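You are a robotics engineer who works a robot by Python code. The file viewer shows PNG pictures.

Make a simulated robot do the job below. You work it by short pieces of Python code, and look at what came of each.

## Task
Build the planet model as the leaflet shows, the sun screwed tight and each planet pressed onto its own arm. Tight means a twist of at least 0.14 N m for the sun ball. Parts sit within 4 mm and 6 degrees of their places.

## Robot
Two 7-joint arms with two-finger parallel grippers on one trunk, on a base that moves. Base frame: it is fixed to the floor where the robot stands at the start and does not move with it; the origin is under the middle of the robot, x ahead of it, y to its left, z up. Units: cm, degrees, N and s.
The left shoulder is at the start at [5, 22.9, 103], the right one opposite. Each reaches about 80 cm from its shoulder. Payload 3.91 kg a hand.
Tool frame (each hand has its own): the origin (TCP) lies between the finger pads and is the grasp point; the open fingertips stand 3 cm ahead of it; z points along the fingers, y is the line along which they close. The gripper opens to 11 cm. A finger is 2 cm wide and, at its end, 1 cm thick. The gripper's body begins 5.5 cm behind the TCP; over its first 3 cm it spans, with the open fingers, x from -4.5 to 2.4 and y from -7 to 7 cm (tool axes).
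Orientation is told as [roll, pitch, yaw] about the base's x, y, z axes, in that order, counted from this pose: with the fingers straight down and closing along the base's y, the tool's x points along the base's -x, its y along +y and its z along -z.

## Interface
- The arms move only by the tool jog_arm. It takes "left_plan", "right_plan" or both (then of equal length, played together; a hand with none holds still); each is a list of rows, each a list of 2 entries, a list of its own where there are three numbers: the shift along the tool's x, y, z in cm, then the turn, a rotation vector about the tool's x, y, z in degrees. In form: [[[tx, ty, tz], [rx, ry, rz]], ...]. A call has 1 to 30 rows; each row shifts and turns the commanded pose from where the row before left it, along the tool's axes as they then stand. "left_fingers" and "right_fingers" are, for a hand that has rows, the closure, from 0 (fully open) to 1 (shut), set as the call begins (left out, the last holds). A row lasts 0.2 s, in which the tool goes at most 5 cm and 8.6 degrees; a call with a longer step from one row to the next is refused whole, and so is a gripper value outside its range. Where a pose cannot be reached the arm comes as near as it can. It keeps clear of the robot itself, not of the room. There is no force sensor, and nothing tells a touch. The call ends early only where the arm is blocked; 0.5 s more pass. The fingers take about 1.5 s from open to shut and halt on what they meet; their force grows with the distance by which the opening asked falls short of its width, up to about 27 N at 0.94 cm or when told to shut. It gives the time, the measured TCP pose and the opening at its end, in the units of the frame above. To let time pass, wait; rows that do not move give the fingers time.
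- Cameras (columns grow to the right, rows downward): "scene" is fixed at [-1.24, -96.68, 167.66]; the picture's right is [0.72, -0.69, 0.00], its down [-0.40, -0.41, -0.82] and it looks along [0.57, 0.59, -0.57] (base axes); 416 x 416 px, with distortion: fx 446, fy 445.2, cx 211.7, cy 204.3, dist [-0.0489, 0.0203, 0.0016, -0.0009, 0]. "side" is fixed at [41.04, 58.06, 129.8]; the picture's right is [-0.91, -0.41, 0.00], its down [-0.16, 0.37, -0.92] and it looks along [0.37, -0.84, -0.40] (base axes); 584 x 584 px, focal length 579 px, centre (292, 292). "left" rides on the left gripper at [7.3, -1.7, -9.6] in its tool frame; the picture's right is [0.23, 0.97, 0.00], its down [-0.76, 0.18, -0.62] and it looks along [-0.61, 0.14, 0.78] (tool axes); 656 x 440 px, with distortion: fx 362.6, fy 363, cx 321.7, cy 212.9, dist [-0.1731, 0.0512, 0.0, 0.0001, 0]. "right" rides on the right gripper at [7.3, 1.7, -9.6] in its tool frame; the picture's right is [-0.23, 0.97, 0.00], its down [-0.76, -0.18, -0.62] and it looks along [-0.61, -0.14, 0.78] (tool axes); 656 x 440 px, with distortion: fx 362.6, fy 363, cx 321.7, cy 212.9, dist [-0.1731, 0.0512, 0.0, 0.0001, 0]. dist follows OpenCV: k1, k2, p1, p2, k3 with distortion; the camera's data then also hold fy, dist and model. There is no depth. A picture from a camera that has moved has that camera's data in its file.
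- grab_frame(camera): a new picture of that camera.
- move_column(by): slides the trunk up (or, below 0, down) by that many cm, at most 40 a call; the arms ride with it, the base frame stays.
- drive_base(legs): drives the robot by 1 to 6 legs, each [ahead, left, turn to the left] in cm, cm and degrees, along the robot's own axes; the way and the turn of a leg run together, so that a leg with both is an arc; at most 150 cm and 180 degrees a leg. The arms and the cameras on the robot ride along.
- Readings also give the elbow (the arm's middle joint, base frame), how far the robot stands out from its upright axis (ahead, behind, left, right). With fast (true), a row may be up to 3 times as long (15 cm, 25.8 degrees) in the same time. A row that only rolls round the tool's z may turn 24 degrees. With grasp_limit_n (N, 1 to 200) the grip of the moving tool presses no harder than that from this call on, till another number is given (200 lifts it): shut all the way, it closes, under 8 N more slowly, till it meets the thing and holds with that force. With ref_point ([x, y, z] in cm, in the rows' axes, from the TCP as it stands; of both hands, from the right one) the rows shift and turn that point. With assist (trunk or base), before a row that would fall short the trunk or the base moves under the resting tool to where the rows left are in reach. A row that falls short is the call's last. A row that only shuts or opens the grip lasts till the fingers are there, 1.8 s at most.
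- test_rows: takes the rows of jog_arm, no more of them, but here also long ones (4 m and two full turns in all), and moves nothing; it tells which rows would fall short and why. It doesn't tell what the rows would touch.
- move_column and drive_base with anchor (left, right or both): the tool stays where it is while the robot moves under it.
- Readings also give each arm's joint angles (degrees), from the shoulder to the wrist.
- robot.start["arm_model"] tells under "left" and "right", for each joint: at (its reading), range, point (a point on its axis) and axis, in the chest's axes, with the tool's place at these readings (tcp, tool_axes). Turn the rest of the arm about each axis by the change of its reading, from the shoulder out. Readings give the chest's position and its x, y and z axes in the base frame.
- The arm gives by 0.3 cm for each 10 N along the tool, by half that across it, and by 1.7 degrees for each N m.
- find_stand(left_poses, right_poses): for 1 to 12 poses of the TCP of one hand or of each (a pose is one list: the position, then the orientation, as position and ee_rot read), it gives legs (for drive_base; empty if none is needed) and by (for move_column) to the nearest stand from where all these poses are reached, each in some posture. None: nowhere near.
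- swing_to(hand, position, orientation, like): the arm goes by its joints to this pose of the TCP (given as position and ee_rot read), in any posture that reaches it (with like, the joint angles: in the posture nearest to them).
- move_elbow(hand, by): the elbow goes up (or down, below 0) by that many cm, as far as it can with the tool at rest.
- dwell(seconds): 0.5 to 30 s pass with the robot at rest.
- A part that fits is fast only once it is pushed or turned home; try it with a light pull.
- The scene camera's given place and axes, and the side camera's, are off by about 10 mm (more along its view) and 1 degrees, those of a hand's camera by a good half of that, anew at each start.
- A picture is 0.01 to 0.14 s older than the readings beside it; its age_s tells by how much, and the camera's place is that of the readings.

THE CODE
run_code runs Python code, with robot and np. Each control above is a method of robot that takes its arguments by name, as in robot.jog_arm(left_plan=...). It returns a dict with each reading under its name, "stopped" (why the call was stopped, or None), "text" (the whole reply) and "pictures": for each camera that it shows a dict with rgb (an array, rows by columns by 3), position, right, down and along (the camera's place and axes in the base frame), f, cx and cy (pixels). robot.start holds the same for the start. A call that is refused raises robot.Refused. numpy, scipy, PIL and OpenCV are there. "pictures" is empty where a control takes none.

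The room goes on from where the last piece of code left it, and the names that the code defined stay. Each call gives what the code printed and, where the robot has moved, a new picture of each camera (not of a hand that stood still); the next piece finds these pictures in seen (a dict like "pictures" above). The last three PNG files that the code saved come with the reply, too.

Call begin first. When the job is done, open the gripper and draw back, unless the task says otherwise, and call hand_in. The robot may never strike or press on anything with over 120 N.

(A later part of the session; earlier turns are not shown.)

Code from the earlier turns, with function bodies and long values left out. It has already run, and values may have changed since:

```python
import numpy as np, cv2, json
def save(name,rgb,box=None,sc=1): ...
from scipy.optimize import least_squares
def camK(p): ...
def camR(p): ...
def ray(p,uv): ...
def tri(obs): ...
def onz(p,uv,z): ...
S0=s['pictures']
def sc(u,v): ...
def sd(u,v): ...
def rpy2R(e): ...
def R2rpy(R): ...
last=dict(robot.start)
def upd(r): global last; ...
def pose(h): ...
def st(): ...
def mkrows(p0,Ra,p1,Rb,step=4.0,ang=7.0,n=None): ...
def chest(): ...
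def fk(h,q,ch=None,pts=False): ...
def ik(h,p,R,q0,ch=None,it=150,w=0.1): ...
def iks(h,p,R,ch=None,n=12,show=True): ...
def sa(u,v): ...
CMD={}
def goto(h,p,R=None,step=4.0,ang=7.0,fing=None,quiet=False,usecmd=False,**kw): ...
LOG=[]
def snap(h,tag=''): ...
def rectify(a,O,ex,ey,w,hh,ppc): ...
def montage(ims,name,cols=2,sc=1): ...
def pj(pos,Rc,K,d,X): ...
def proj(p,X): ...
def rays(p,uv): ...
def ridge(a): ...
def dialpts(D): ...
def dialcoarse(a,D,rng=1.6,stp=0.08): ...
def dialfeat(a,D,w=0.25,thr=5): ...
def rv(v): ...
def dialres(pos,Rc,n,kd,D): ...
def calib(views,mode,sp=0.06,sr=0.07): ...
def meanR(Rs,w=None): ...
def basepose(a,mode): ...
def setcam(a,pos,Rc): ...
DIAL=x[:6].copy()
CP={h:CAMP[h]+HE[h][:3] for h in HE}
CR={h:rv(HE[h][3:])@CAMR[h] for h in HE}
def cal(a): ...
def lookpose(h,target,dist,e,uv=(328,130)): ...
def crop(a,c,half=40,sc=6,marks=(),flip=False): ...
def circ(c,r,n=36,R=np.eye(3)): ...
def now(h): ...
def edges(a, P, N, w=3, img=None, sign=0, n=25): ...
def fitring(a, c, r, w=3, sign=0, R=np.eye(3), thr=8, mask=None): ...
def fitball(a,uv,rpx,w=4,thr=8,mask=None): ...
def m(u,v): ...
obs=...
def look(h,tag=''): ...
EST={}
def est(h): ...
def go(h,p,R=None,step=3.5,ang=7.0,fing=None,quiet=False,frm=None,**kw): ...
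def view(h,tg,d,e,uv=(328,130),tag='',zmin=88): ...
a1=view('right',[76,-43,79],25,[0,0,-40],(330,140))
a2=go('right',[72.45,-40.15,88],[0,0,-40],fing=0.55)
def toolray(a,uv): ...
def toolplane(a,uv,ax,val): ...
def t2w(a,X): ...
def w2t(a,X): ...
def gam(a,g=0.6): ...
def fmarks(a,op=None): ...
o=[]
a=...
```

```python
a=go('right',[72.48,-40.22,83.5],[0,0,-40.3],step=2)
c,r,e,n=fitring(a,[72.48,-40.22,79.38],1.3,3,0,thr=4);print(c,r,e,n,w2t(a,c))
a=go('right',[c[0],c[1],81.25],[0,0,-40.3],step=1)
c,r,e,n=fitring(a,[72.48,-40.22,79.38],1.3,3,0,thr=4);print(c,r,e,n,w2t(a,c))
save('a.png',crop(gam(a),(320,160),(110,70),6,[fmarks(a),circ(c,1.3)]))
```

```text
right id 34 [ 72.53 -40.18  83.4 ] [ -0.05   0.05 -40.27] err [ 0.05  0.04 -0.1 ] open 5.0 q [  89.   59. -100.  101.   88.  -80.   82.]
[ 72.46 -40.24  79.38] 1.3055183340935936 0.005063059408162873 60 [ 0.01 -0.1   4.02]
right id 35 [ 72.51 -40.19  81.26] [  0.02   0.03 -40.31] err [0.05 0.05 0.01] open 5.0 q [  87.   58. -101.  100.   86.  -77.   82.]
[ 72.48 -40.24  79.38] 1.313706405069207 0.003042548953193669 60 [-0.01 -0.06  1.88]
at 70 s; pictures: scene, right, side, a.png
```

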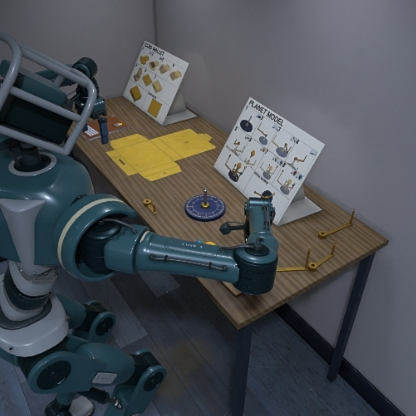

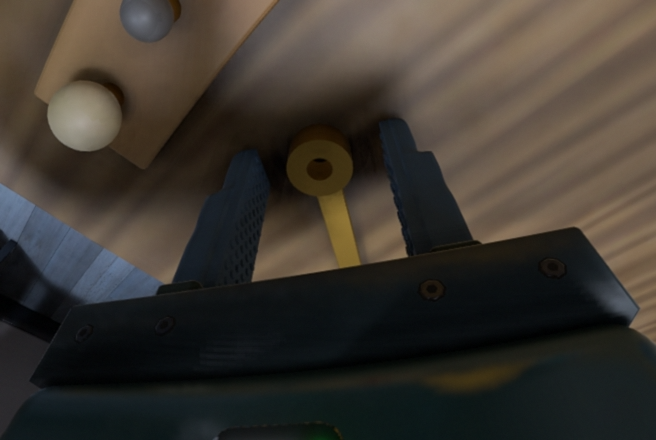

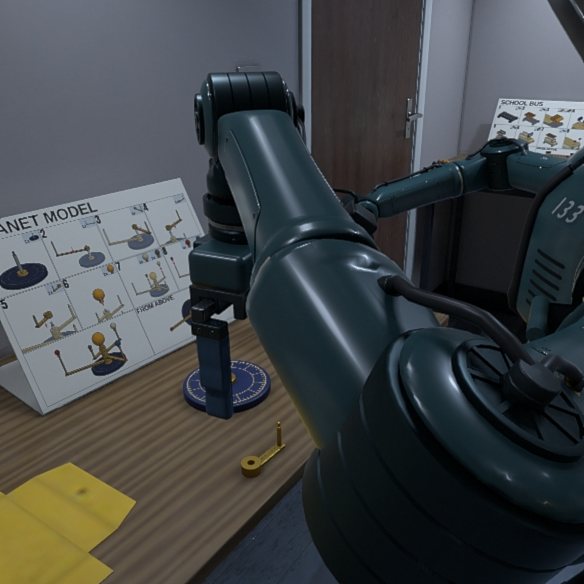

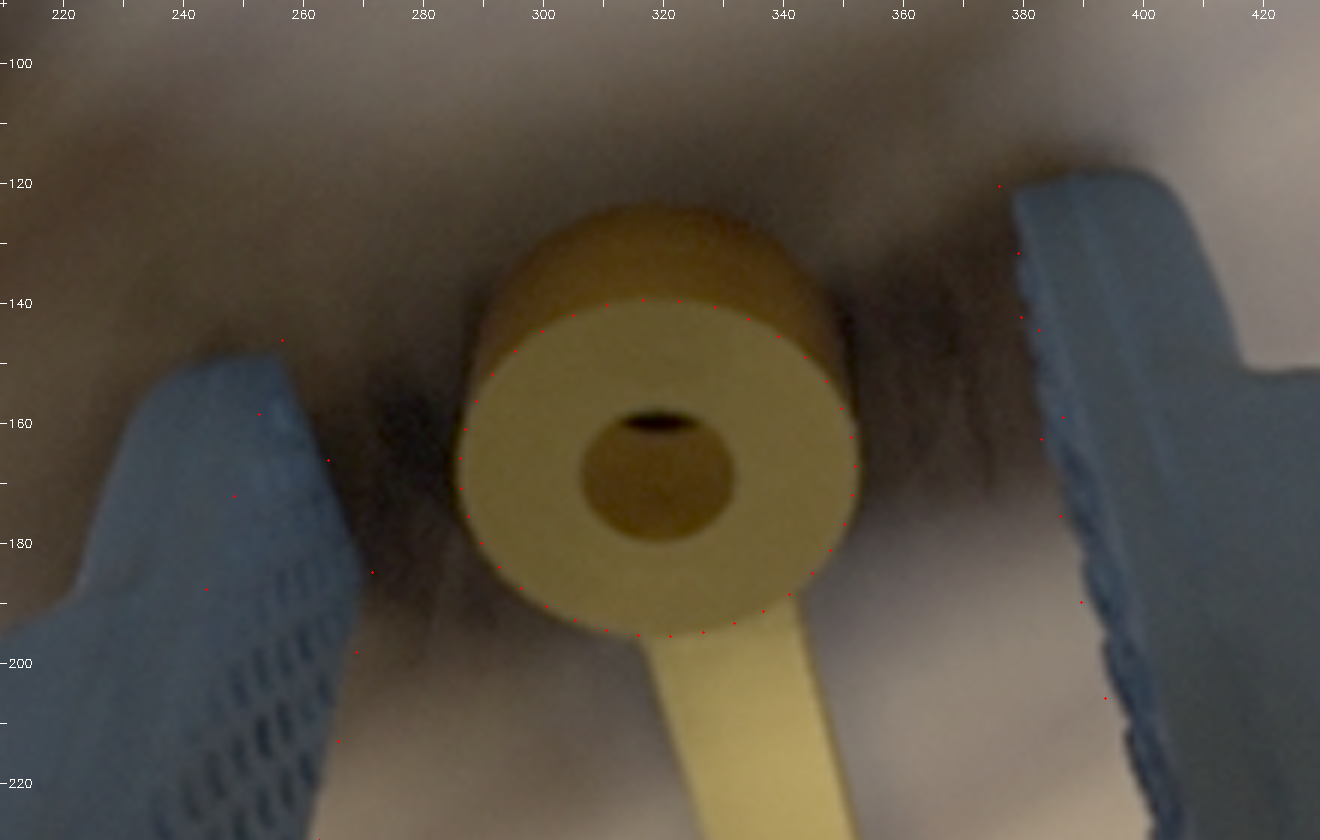

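```python
Z=[[0,0,0],[0,0,0]]
def grip(h,f,n=1,**kw):
    r=upd(robot.jog_arm(**{h+'_plan':[Z]*n,h+'_fingers':f},**kw));a=look(h);print(h,'grip',f,'open',last[h+'_opening'],'id',a['id'],a['TP']);return a
def hubtool(a,z0=1.8,R=1.3,c0=(0,0)):
    # hub top centre in the tool frame, depth from its known radius
    c=t2w(a,[c0[0],c0[1],z0]);RR=a['TR']
    c,r,e,n=fitring(a,c,0.5,5,1,R=RR,thr=4)
    c,r,e,n=fitring(a,c,R,3,0,R=RR,thr=4)
    c=a['position']+(c-a['position'])*R/r
    return w2t(a,c),e,n
print(hubtool(a))
a0=grip('right',1.0);print(hubtool(a0))
p,R=est('right');a=go('right',p+[0,0,4],step=0.7);print(hubtool(a))
montage([crop(gam(a0),(330,190),(70,80),5),crop(gam(a),(330,190),(70,80),5)],'a.png',2)
```

```text
(array([ 0.07, -0.04,  1.75]), np.float64(0.0033232111090544247), np.int64(58))
right grip 1.0 open 2.41 id 36 [ 72.51 -40.19  81.26]
(array([0.04, 0.02, 1.79]), np.float64(0.005835965973117085), np.int64(49))
right id 37 [ 72.5  -40.31  85.22] [ -0.     0.06 -40.31] err [-0.02 -0.11 -0.05] open 2.41 q [ 90.  59. -99. 101.  88. -82.  82.]
(array([-0.01,  0.01,  1.86]), np.float64(0.007339352998042004), np.int64(50))
at 72 s; pictures: scene, right, side, a.png
```

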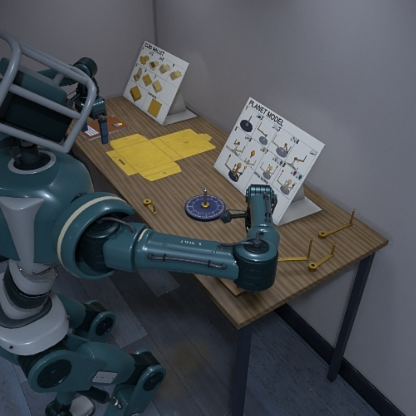

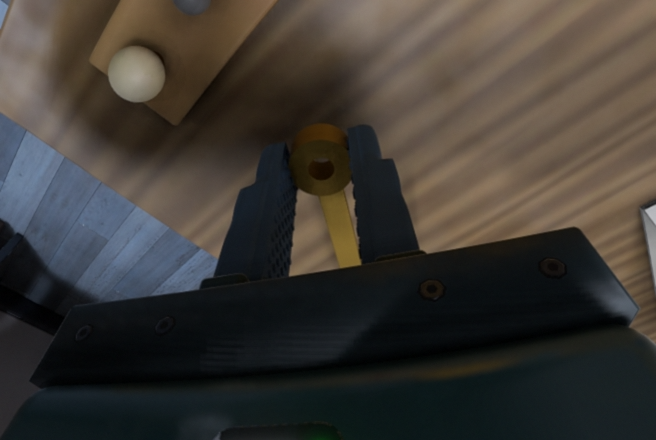

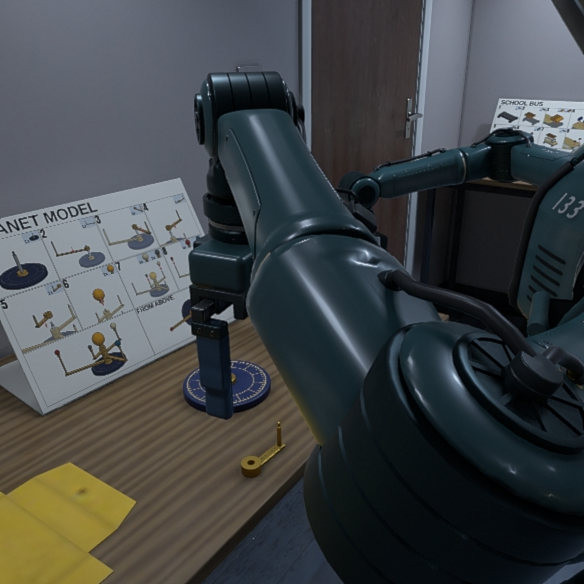

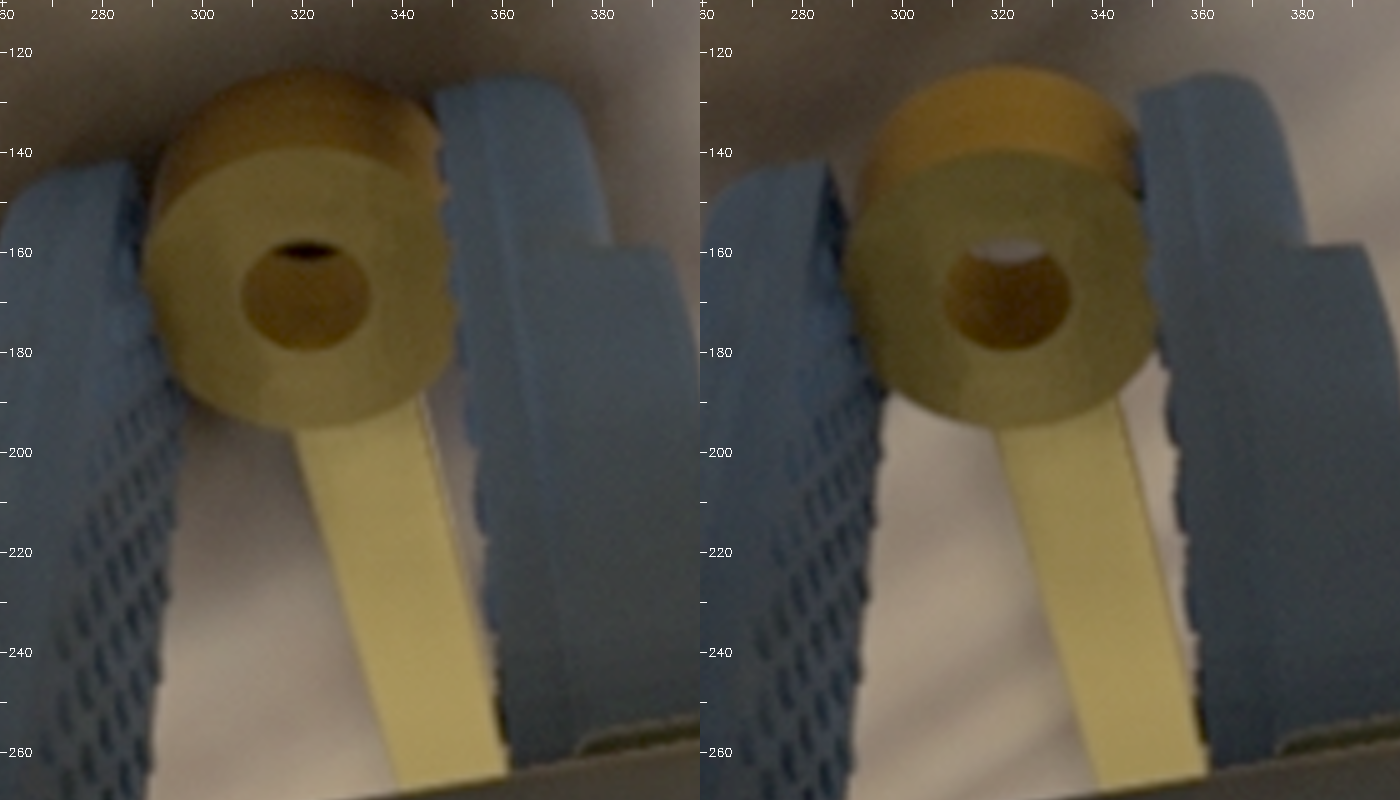

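```python
a=go('right',[72.5,-38,96],[0,0,-40.3],step=2.5)
a=go('right',[76,-26,96],[0,0,90],step=2.5,ang=6);print(hubtool(a))
PX,PY=DIAL[:2]
for e in([0,-40,-40],[0,-45,-20]):
    p,R=lookpose('left',[PX,PY,87],24,e,(328,140));print(p,p+R@CP['left']);iks('left',p,R)
save('a.png',crop(gam(a),(330,190),(70,80),5))
```

```text
right id 38 [ 72.57 -38.07  96.28] [  0.07  -0.41 -40.3 ] err [ 0.07 -0.07  0.28] open 2.41 q [101.  56. -92. 102.  97. -96.  86.]
right id 39 [ 75.81 -25.75  95.83] [ 0.23 -0.07 89.98] err [-0.19  0.25 -0.17] open 2.41 q [ 97.  36. -88.  92.  96. -96. -34.]
(array([-0.02,  0.01,  1.88]), np.float64(0.004339150721877516), np.int64(47))
[75.17 -3.17 93.78] [64.57  2.58 96.53]
   [  98.   44.  -99.  118. -113.   53. -136.] 26 elbow [ 55.  33. 111.]
   [  36.    7.  -20.  118.   32. -107.    1.] 8 elbow [52. 16. 84.]
   [  33.   -3.  -14.  118. -157.  111.  171.] 1 elbow [50. 11. 83.]
   [-55. 145.  50. 118.  71. -31.  56.] 2 elbow [ 54.  29. 122.]
   [ 132.   29. -139.  118. -109.   23. -118.] 8 elbow [ 54.  26. 125.]
[73.09 -6.09 92.88] [60.98 -4.25 94.59]
   [  98.   33. -102.  124. -134.   69.  -97.] 20 elbow [ 59.  28. 111.]
   [  29.   -2.  -29.  124.    4. -106.   14.] 9 elbow [48. 11. 82.]
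at 79 s; pictures: scene, right, side, a.png
```

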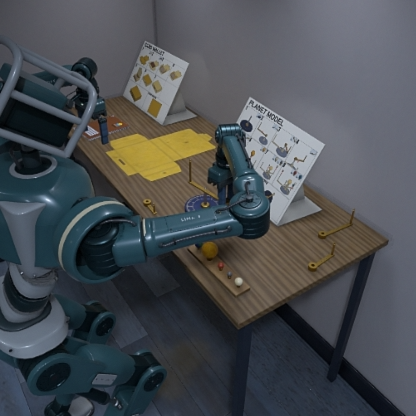

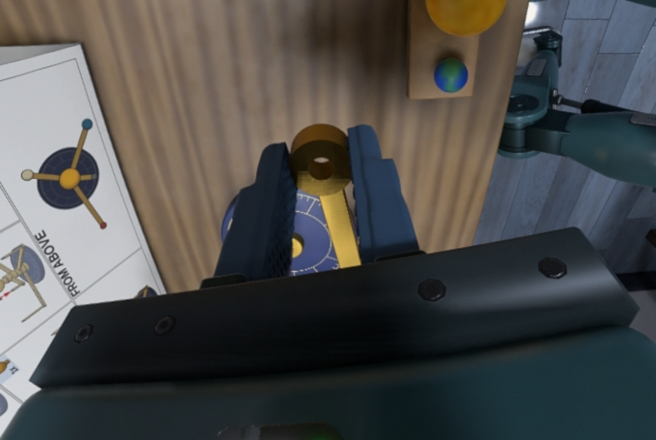

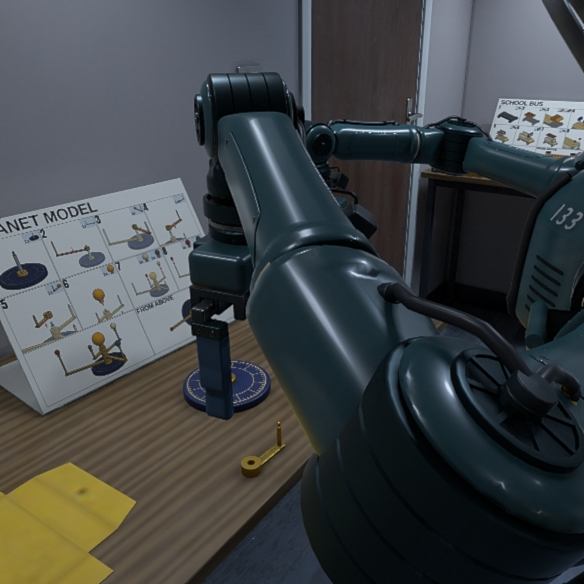

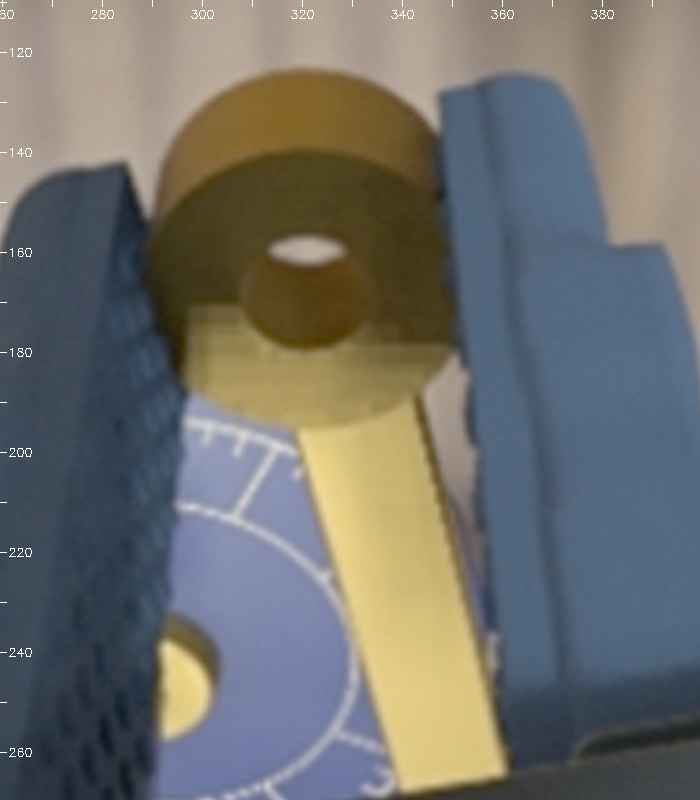

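```python
p,R=lookpose('left',[PX,PY,87],32,[0,-52,-42],(328,140));print(p,p+R@CP['left'],ik('left',p,R,last['left_joint angles']))
print(robot.test_rows(left_plan=mkrows(*pose('left'),p,R))['text'])
OBS=(p,R)
b=go('left',p,R);st()
```

```text
[68.05  2.36 93.14] [57.42  8.68 93.38] (array([  81.21,   66.61,  -88.13,  138.77, -130.66,   45.98, -135.25]), np.float64(4.266955553143359e-14), np.float64(3.794316776377366e-14))
every row is in reach
left id 41 [68.14  2.3  92.86] [  0.13 -51.64 -42.07] err [ 0.1  -0.06 -0.28] open 11.0 q [  91.   66. -100.  138. -134.   43. -131.]
left [68.09, 2.28, 92.9] [0.2, -51.6, -42.2] open 11.0 q [90.6, 65.8, -99.9, 138.3, -133.7, 42.7, -130.6] elb [46.26, 40.15, 108.28]
right [75.82, -25.78, 95.78] [0.2, -0.1, 89.9] open 2.41 q [96.1, 35.6, -87.0, 92.0, 95.4, -96.3, -33.3] elb [57.92, -49.73, 111.43]
t 81.6 base [26.78, -9.99, -0.3] chest [26.78, -10.14, 108.49] [-30.0, 20.3] [54.8, 29.5, 56.3, 45.6]
at 82 s; pictures: scene, left, side
```

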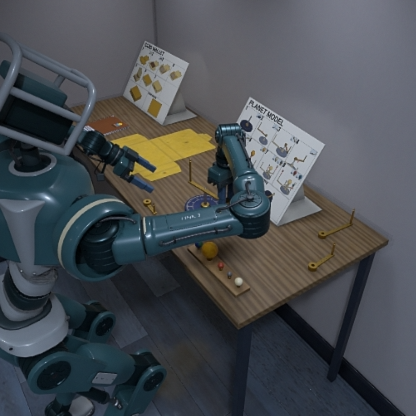

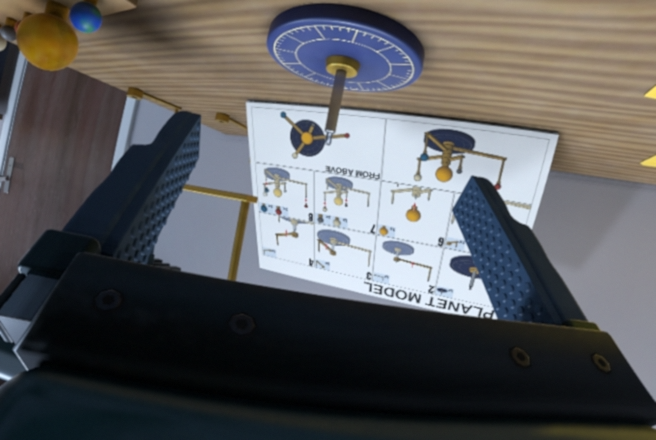

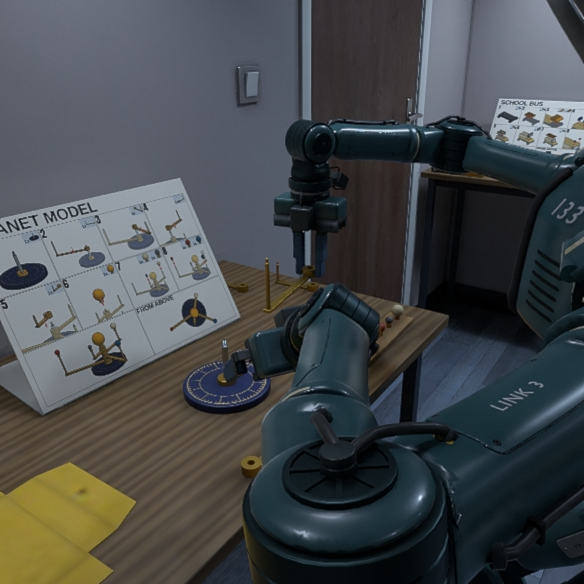

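```python
def dialfit(a,D=None,coarse=0.5,freez=True,ph=0):
    D=(DIAL if D is None else D).copy()
    if coarse:
        best=None
        for dp in (np.arange(-ph,ph+.1,2.5) if ph else [0]):
            b=dialcoarse(a,D+[0,0,0,dp,0,0],coarse,0.07)
            if best is None or b[0]>best[0][0]: best=(b,dp)
        D[:2]+=best[0][1:];D[3]+=best[1]
    for it in range(3):
        df=dialfeat(a,D,0.2,thr=4);dn=rays(a,df[:,:2])
        def f(x):
            e=dialres(a['position'],camR(a),dn,df[:,2:],np.r_[x,D[4:]])/0.3
            return np.r_[e,(x[2]-DIAL[2])/(0.06 if freez else 0.001)]
        s=least_squares(f,D[:4],loss='cauchy');D[:4]=s.x
    return D,len(df),np.median(np.abs(s.fun))*0.3
go('right',[PX,PY,95],[0,0,90],step=2.5)
a=go('right',[PX,PY,91.3],[0,0,90],step=1.5);b=look('left')
def report(a,b,z0=1.85):
    D,n,e=dialfit(a);print('right sees dial',D[:4],n,round(e,2));D2,n,e=dialfit(b);print('left sees dial',D2[:4],n,round(e,2))
    ht=hubtool(a,z0);print('hub in tool',ht);hw=t2w(a,ht[0]);print('hub top - dial',hw-D[:3])
    return D,D2,hw
D,D2,hw=report(a,b)
def axis(D,z0=80,z1=87.01): return np.array([[D[0],D[1],z+D[2]-DIAL[2]] for z in np.arange(z0,z1,0.5)])
def show(a,b,D,D2,hw,name='a.png'):
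    h2=hw-D[:3]+D2[:3]
    montage([crop(gam(a),(322,150),(60,70),6,[axis(D),circ(hw,1.3)]),crop(b,h2-[0,0,1],(45,52),8,[axis(D2),circ(h2,1.3),circ(h2-[0,0,1.4],1.3)],flip=True)],name,2)
    save('b.png',crop(b,h2-[0,-5,0],(170,120),4,[h2+np.array([[0,y,-1.4] for y in range(0,17,2)])],flip=True))
show(a,b,D,D2,hw)
```

```text
right id 43 [83.08 -9.09 94.92] [-0.26 -0.   89.85] err [-0.13  0.06 -0.08] open 2.41 q [ 94.  -0. -87.  51.  91. -95. -39.]
right id 44 [83.24 -9.18 91.43] [ 0.01 -0.01 90.13] err [ 0.02 -0.04  0.13] open 2.41 q [ 91.  -0. -88.  51.  90. -93. -40.]
right sees dial [83.24 -9.19 79.58 20.15] 130 0.1
left sees dial [83.22 -9.12 79.47 20.26] 174 0.16
hub in tool (array([0.06, 0.03, 1.74]), np.float64(0.003200231739690862), np.int64(40))
hub top - dial [-0.03 -0.05 10.11]
at 85 s; pictures: scene, right, side, a.png, b.png
```

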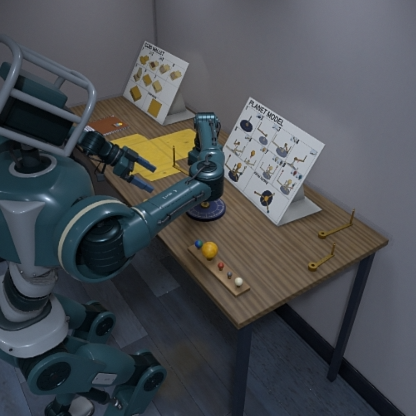

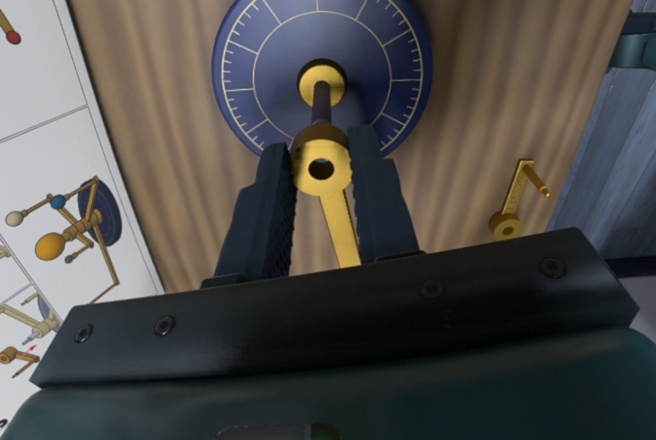

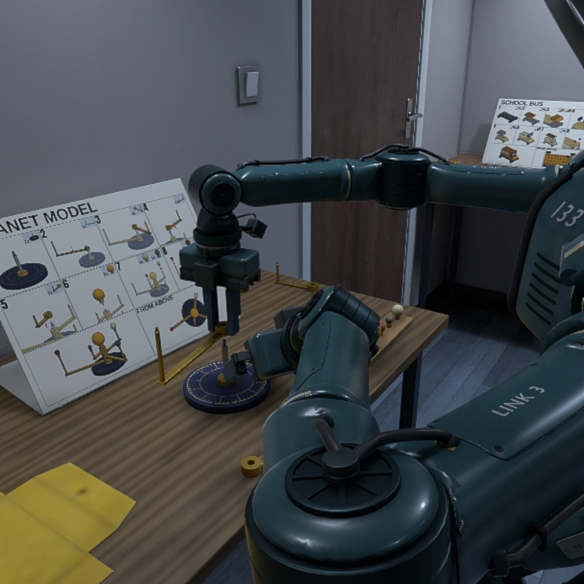

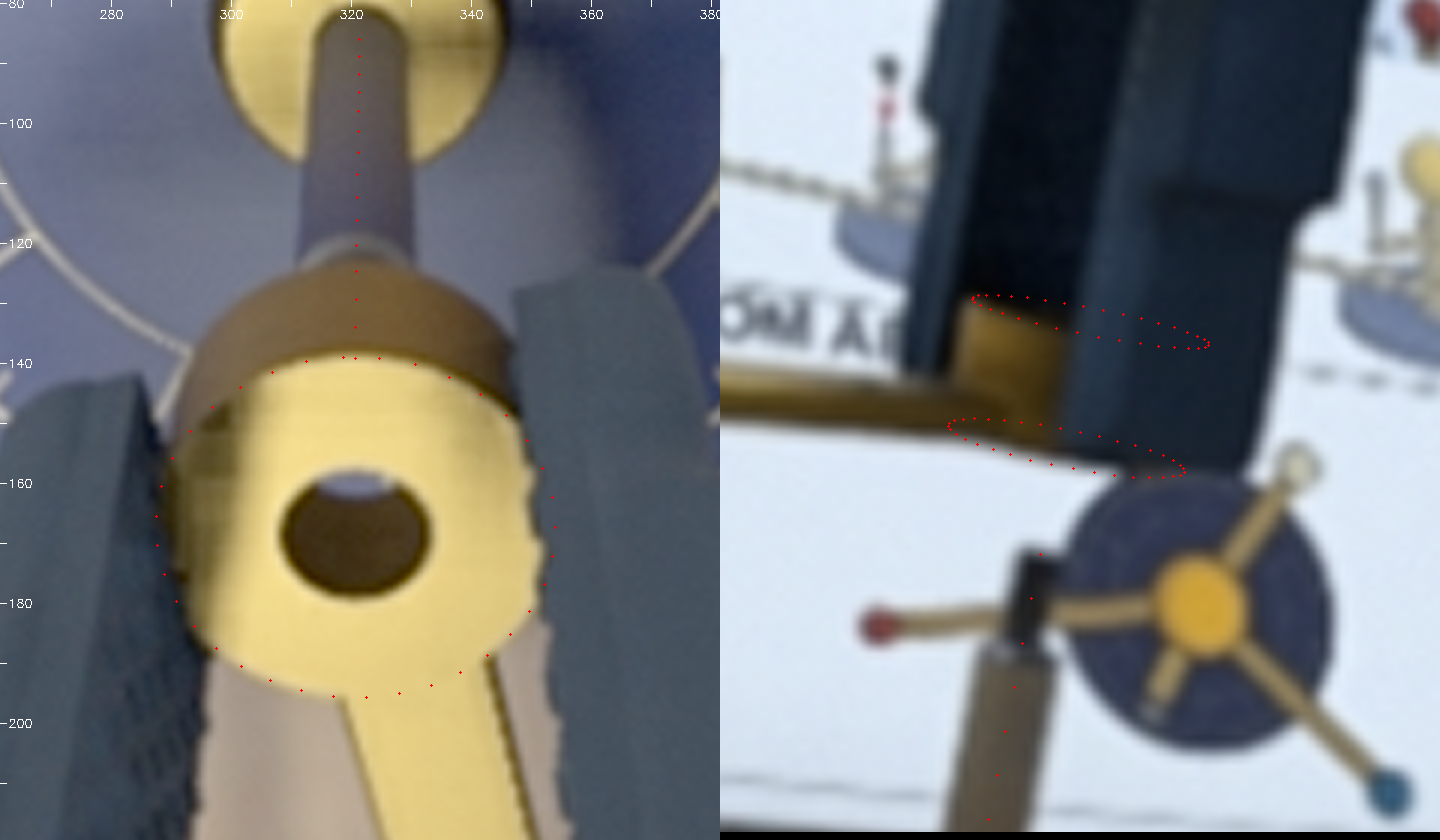

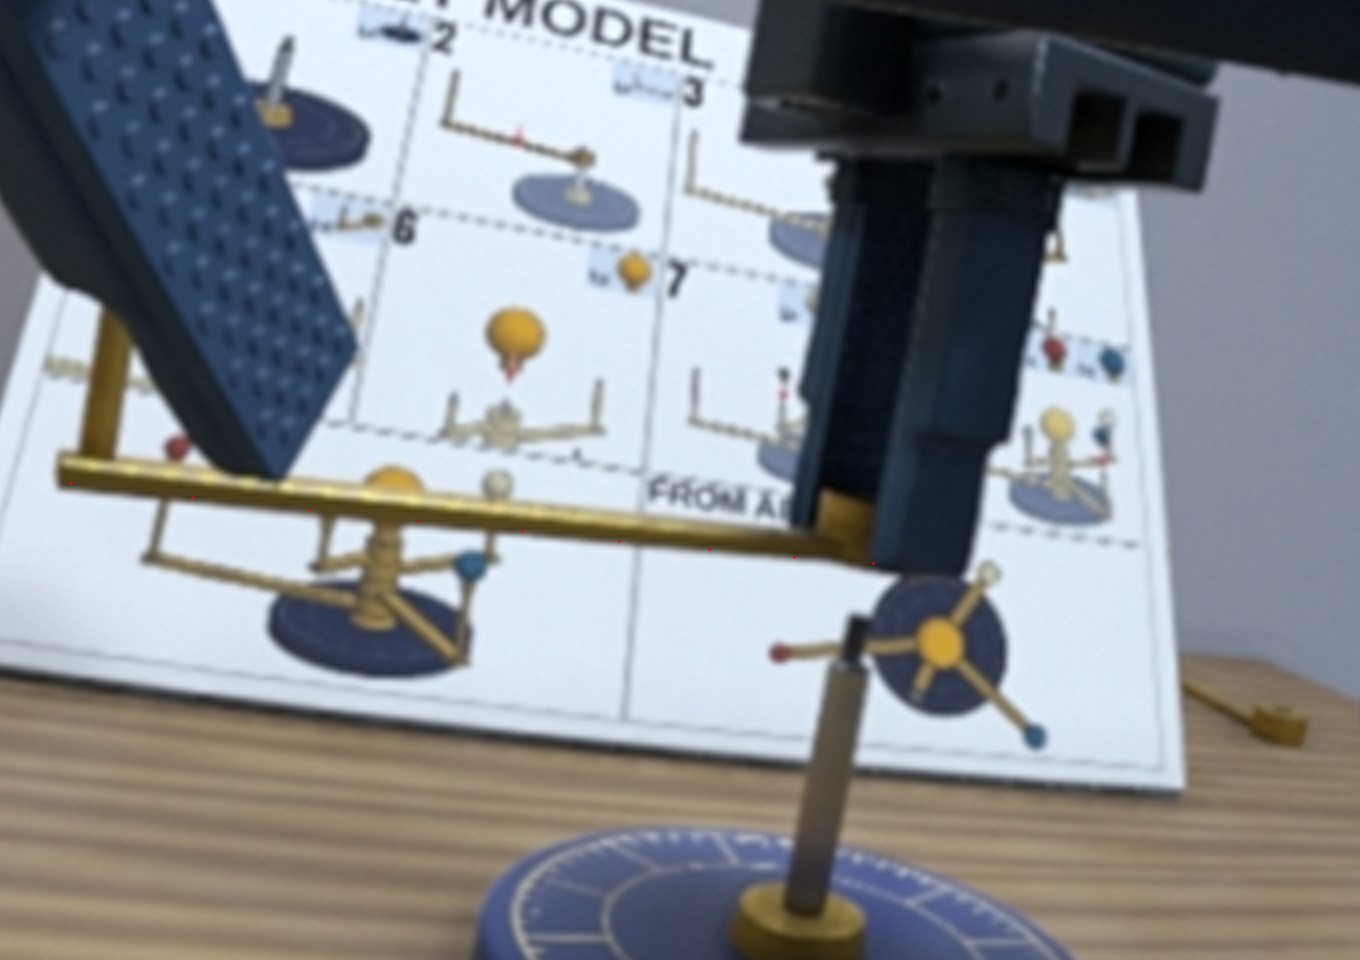

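```python
def rel(h,d,step=1.0,dR=None,quiet=False,**kw):
    p,R=est(h);return go(h,p+np.array(d,float),R if dR is None else rv(dR)@R,step=step,quiet=quiet,**kw)
def huboff(a,ht,D=None):
    D,n,e=dialfit(a,D,coarse=0.3);hw=t2w(a,ht);return hw-D[:3],D,n
HT=np.array([0.02,0.02,1.82])
a=rel('right',[0.02,0.0,-1.75],0.5);o,D,n=huboff(a,HT);print(o,D[:4],n,hubtool(a))
if np.hypot(*o[:2])<0.12:
    a=rel('right',[-o[0],-o[1],-1.2],0.25);o,D,n=huboff(a,HT);print(o,D[:4],n,hubtool(a))
b=look('left');D2=dialfit(b)[0];print(D2)
show(a,b,D,D2,t2w(a,HT))
```

```text
right id 46 [83.3  -9.25 89.58] [ 0.04 -0.07 90.13] err [ 0.04 -0.07 -0.1 ] open 2.41 q [ 90.   0. -88.  51.  89. -91. -40.]
[ 0.06 -0.08  8.22] [83.22 -9.19 79.55 20.11] 128 (array([0.06, 0.03, 1.75]), np.float64(0.004476107252072259), np.int64(43))
right id 47 [83.26 -9.17 88.45] [ 0.01 -0.09 90.15] err [0.03 0.01 0.07] open 2.41 q [ 88.   0. -88.  51.  88. -90. -40.]
[ 0.   -0.01  7.11] [83.24 -9.18 79.52 20.13] 121 (array([0.08, 0.03, 1.72]), np.float64(0.004084268766303856), np.int64(41))
[83.23 -9.12 79.48 20.29  4.27  6.2 ]
at 88 s; pictures: scene, right, side, a.png, b.png
```

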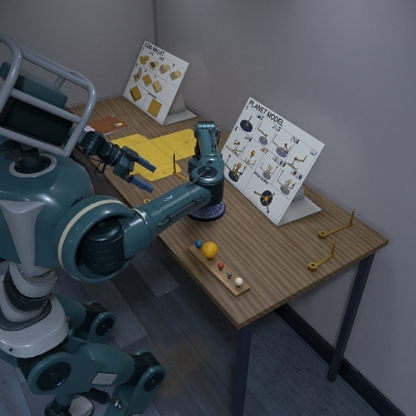

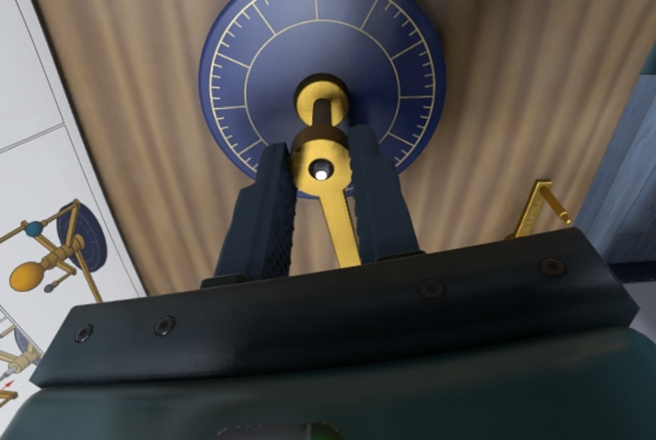

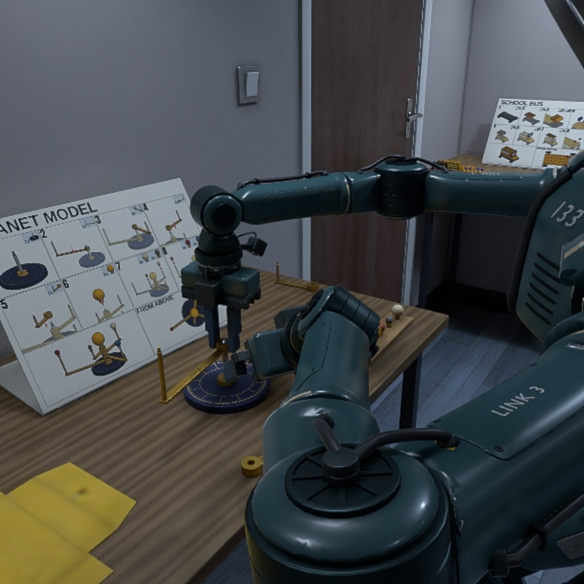

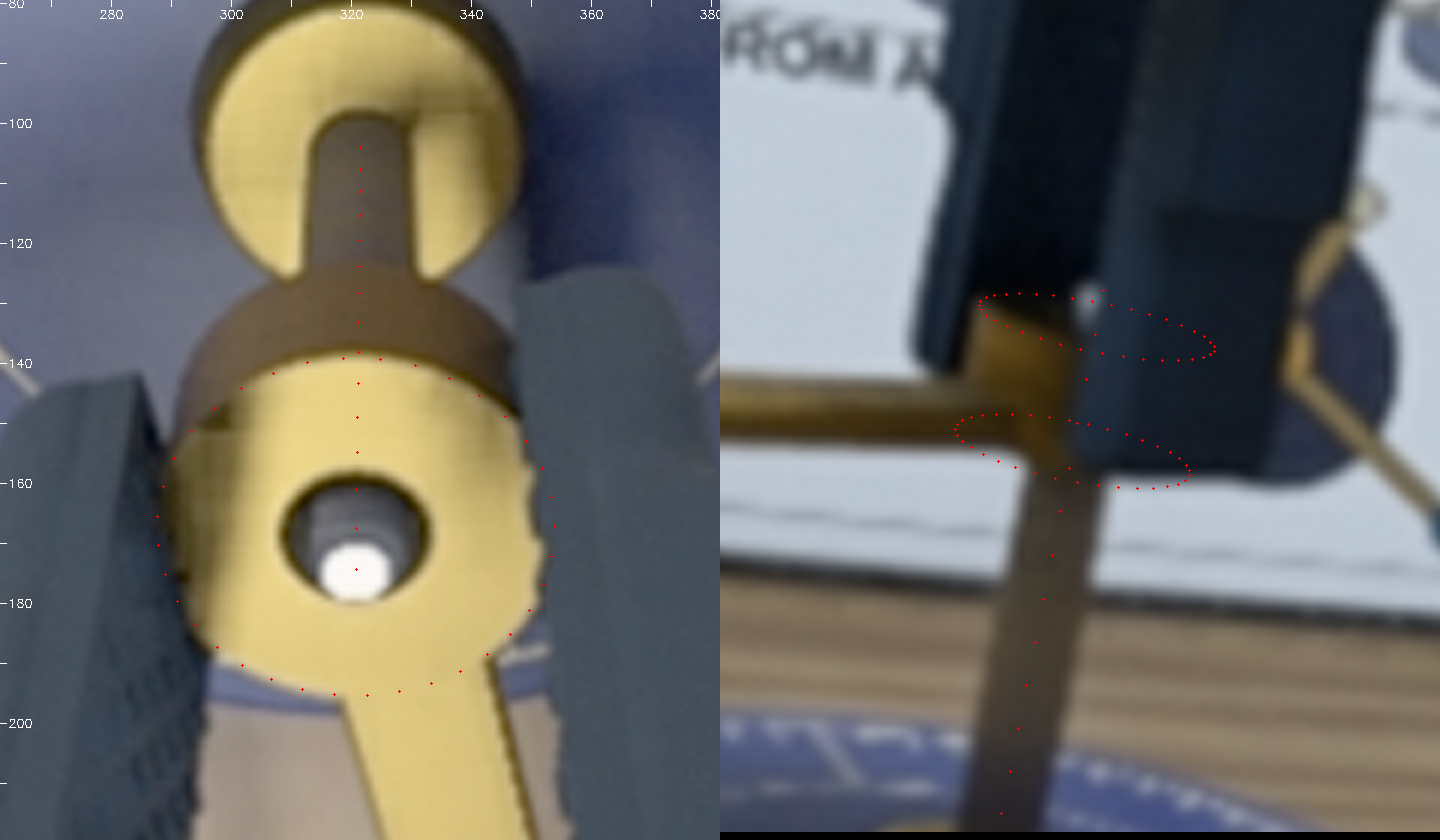

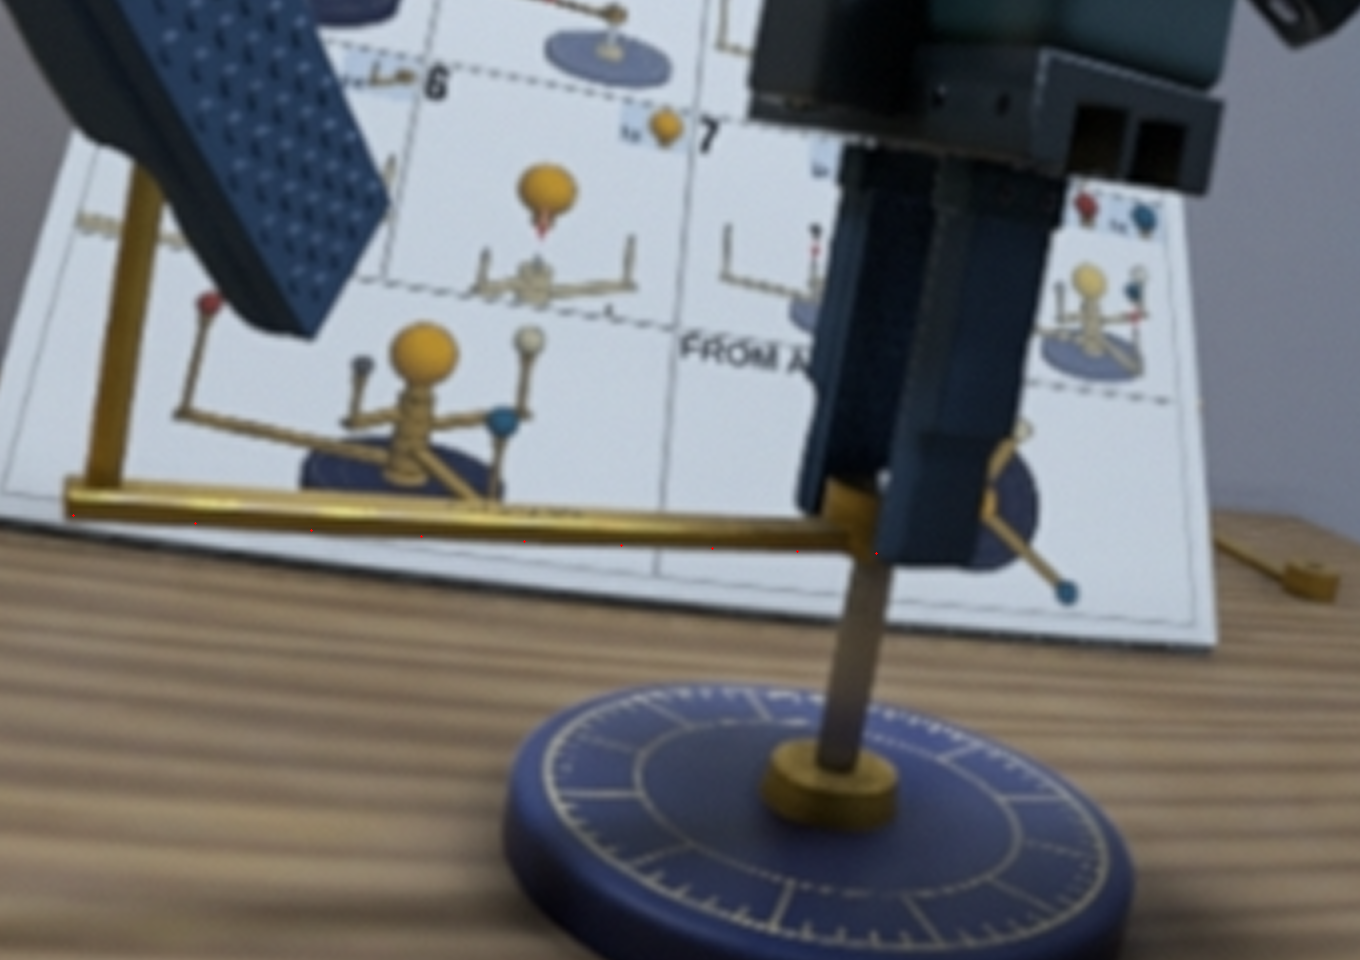

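```python
for tz in(4.8,2.6,2.2):
    a=rel('right',[-o[0]*0.7,-o[1]*0.7,tz-o[2]],0.5);o,D,n=huboff(a,HT);print(o,D[:4],n,hubtool(a)[0])
b=look('left');D2=dialfit(b)[0];print(D2)
show(a,b,D,D2,t2w(a,HT))
```

```text
right id 49 [83.24 -9.16 86.11] [ 0.05 -0.1  90.18] err [-0.02  0.01 -0.04] open 2.41 q [ 86.  -0. -89.  50.  86. -88. -40.]
[-0.    0.    4.74] [83.22 -9.17 79.54 20.14] 125 [0.07 0.03 1.74]
right id 50 [83.22 -9.11 84.  ] [ 0.04 -0.09 90.21] err [-0.03  0.04  0.04] open 2.41 q [ 84.  -0. -90.  50.  85. -86. -40.]
[-0.01  0.01  2.65] [83.21 -9.14 79.54 20.16] 116 [0.07 0.03 1.73]
right id 51 [83.2  -9.16 83.55] [ 0.04 -0.09 90.21] err [-0.03 -0.03 -0.  ] open 2.41 q [ 84.  -1. -90.  50.  85. -86. -40.]
[0.   0.01 2.18] [83.18 -9.18 79.55 20.17] 117 [0.07 0.03 1.72]
[83.22 -9.11 79.48 20.29  4.27  6.2 ]
at 91 s; pictures: scene, right, side, a.png, b.png
```

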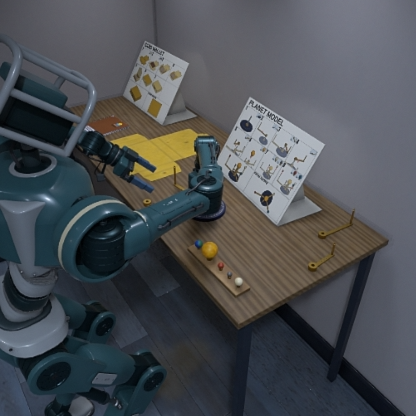

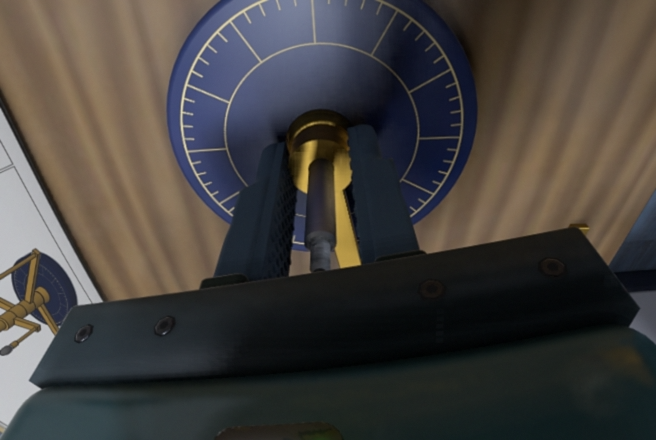

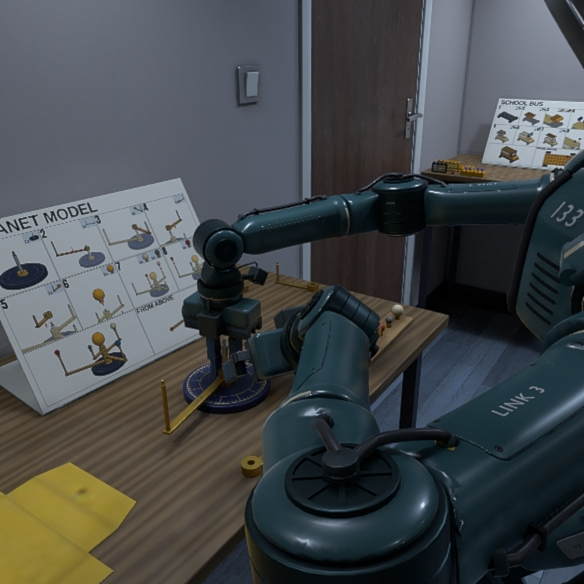

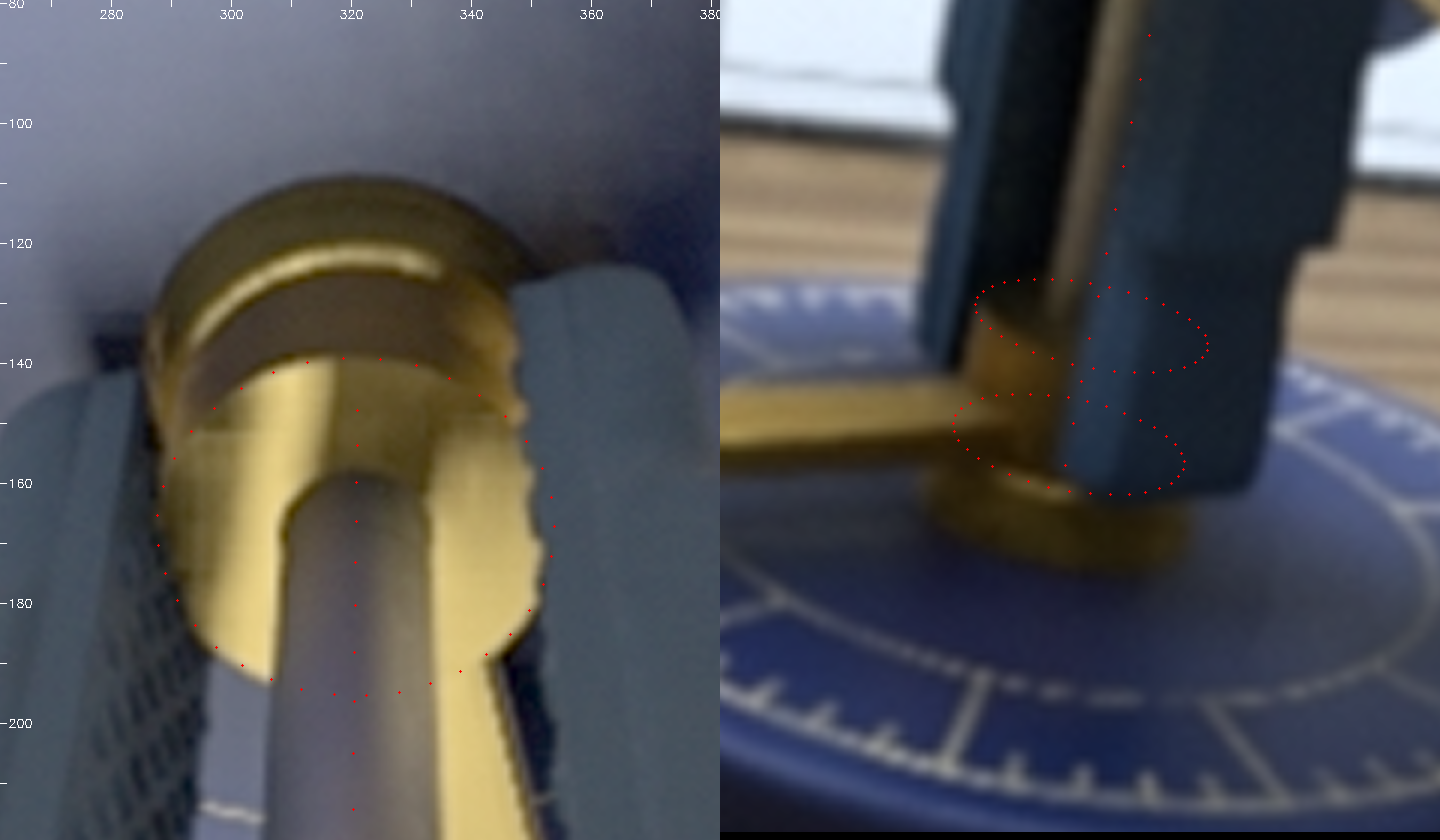

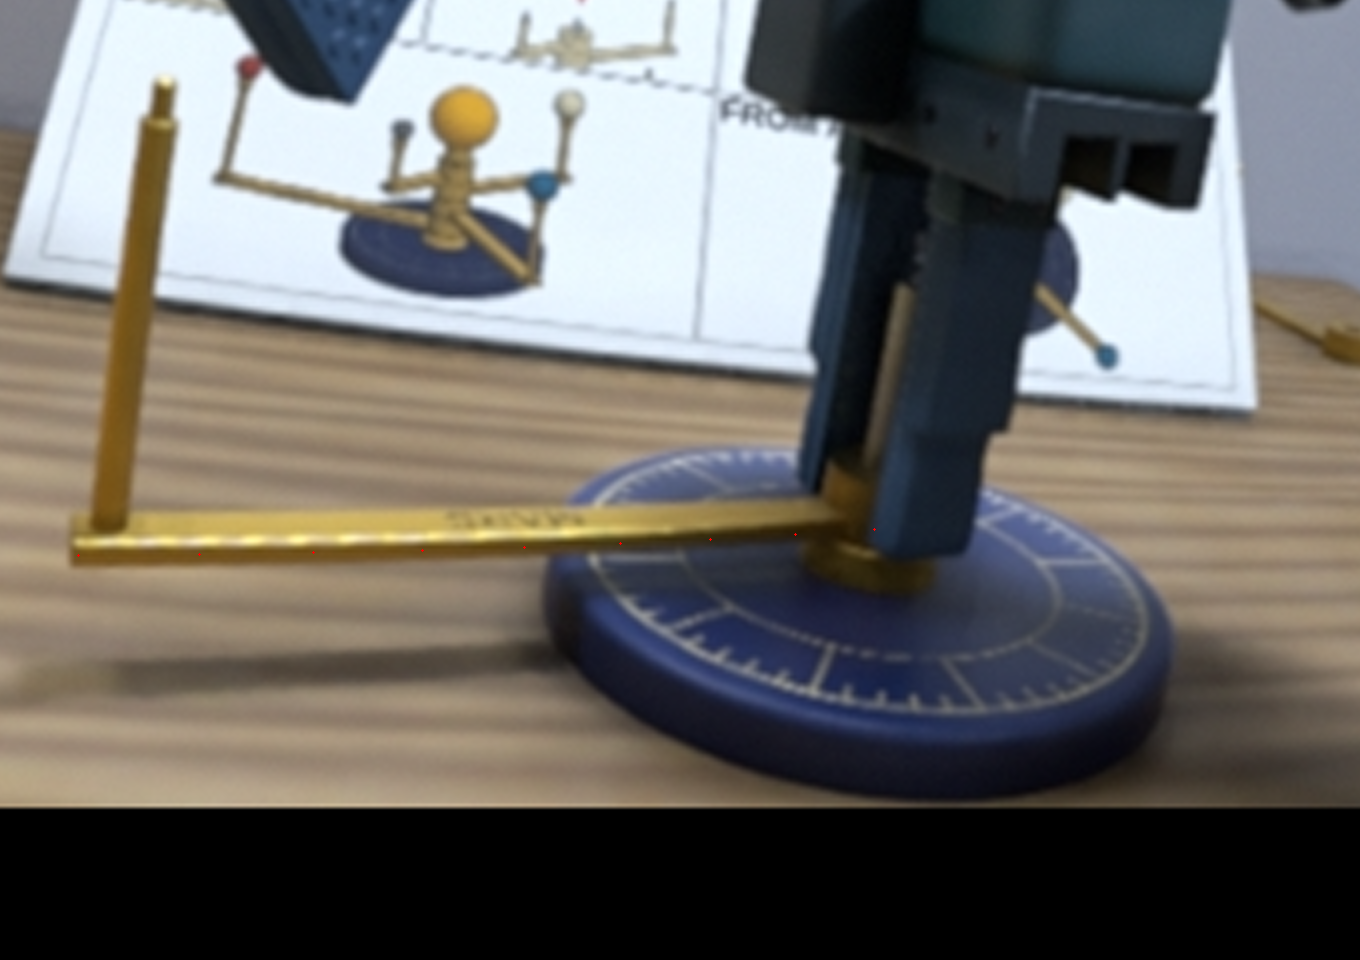

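```python
a=rel('right',[0,0,-0.15],0.15);o,D,n=huboff(a,HT);print(o,D[:4],n,hubtool(a)[0])
a=grip('right',0.55)
a=rel('right',[0,0,10],2.0)
b=look('left');D2=dialfit(b)[0];print(D2)
c=D2[:3]
save('a.png',crop(b,c+[0,5,3],(170,100),4,[c+np.array([[0,y,0.8] for y in range(0,17,2)])],flip=True))
save('b.png',crop(b,c+[0,0,3],(60,70),7,[c+np.array([[0,0,z] for z in np.arange(0,8,1)]),(circ(c+[0,0,2.2],1.3),(0,255,0)),(circ(c+[0,0,0.8],1.3),(0,255,0))],flip=True))
```

```text
right id 53 [83.27 -9.12 83.49] [ 0.01 -0.11 90.12] err [0.07 0.04 0.09] open 2.41 q [ 84.  -1. -90.  49.  85. -86. -40.]
[0.   0.01 2.11] [83.25 -9.14 79.56 20.1 ] 119 [0.07 0.03 1.72]
right grip 0.55 open 5.0 id 54 [83.27 -9.11 83.49]
right id 55 [83.21 -9.15 93.34] [ 0.06 -0.13 90.19] err [-0.06 -0.04 -0.14] open 5.0 q [ 91.  -0. -84.  50.  87. -95. -40.]
[83.19 -9.09 79.41 20.19  4.27  6.2 ]
at 94 s; pictures: scene, right, side, a.png, b.png
```

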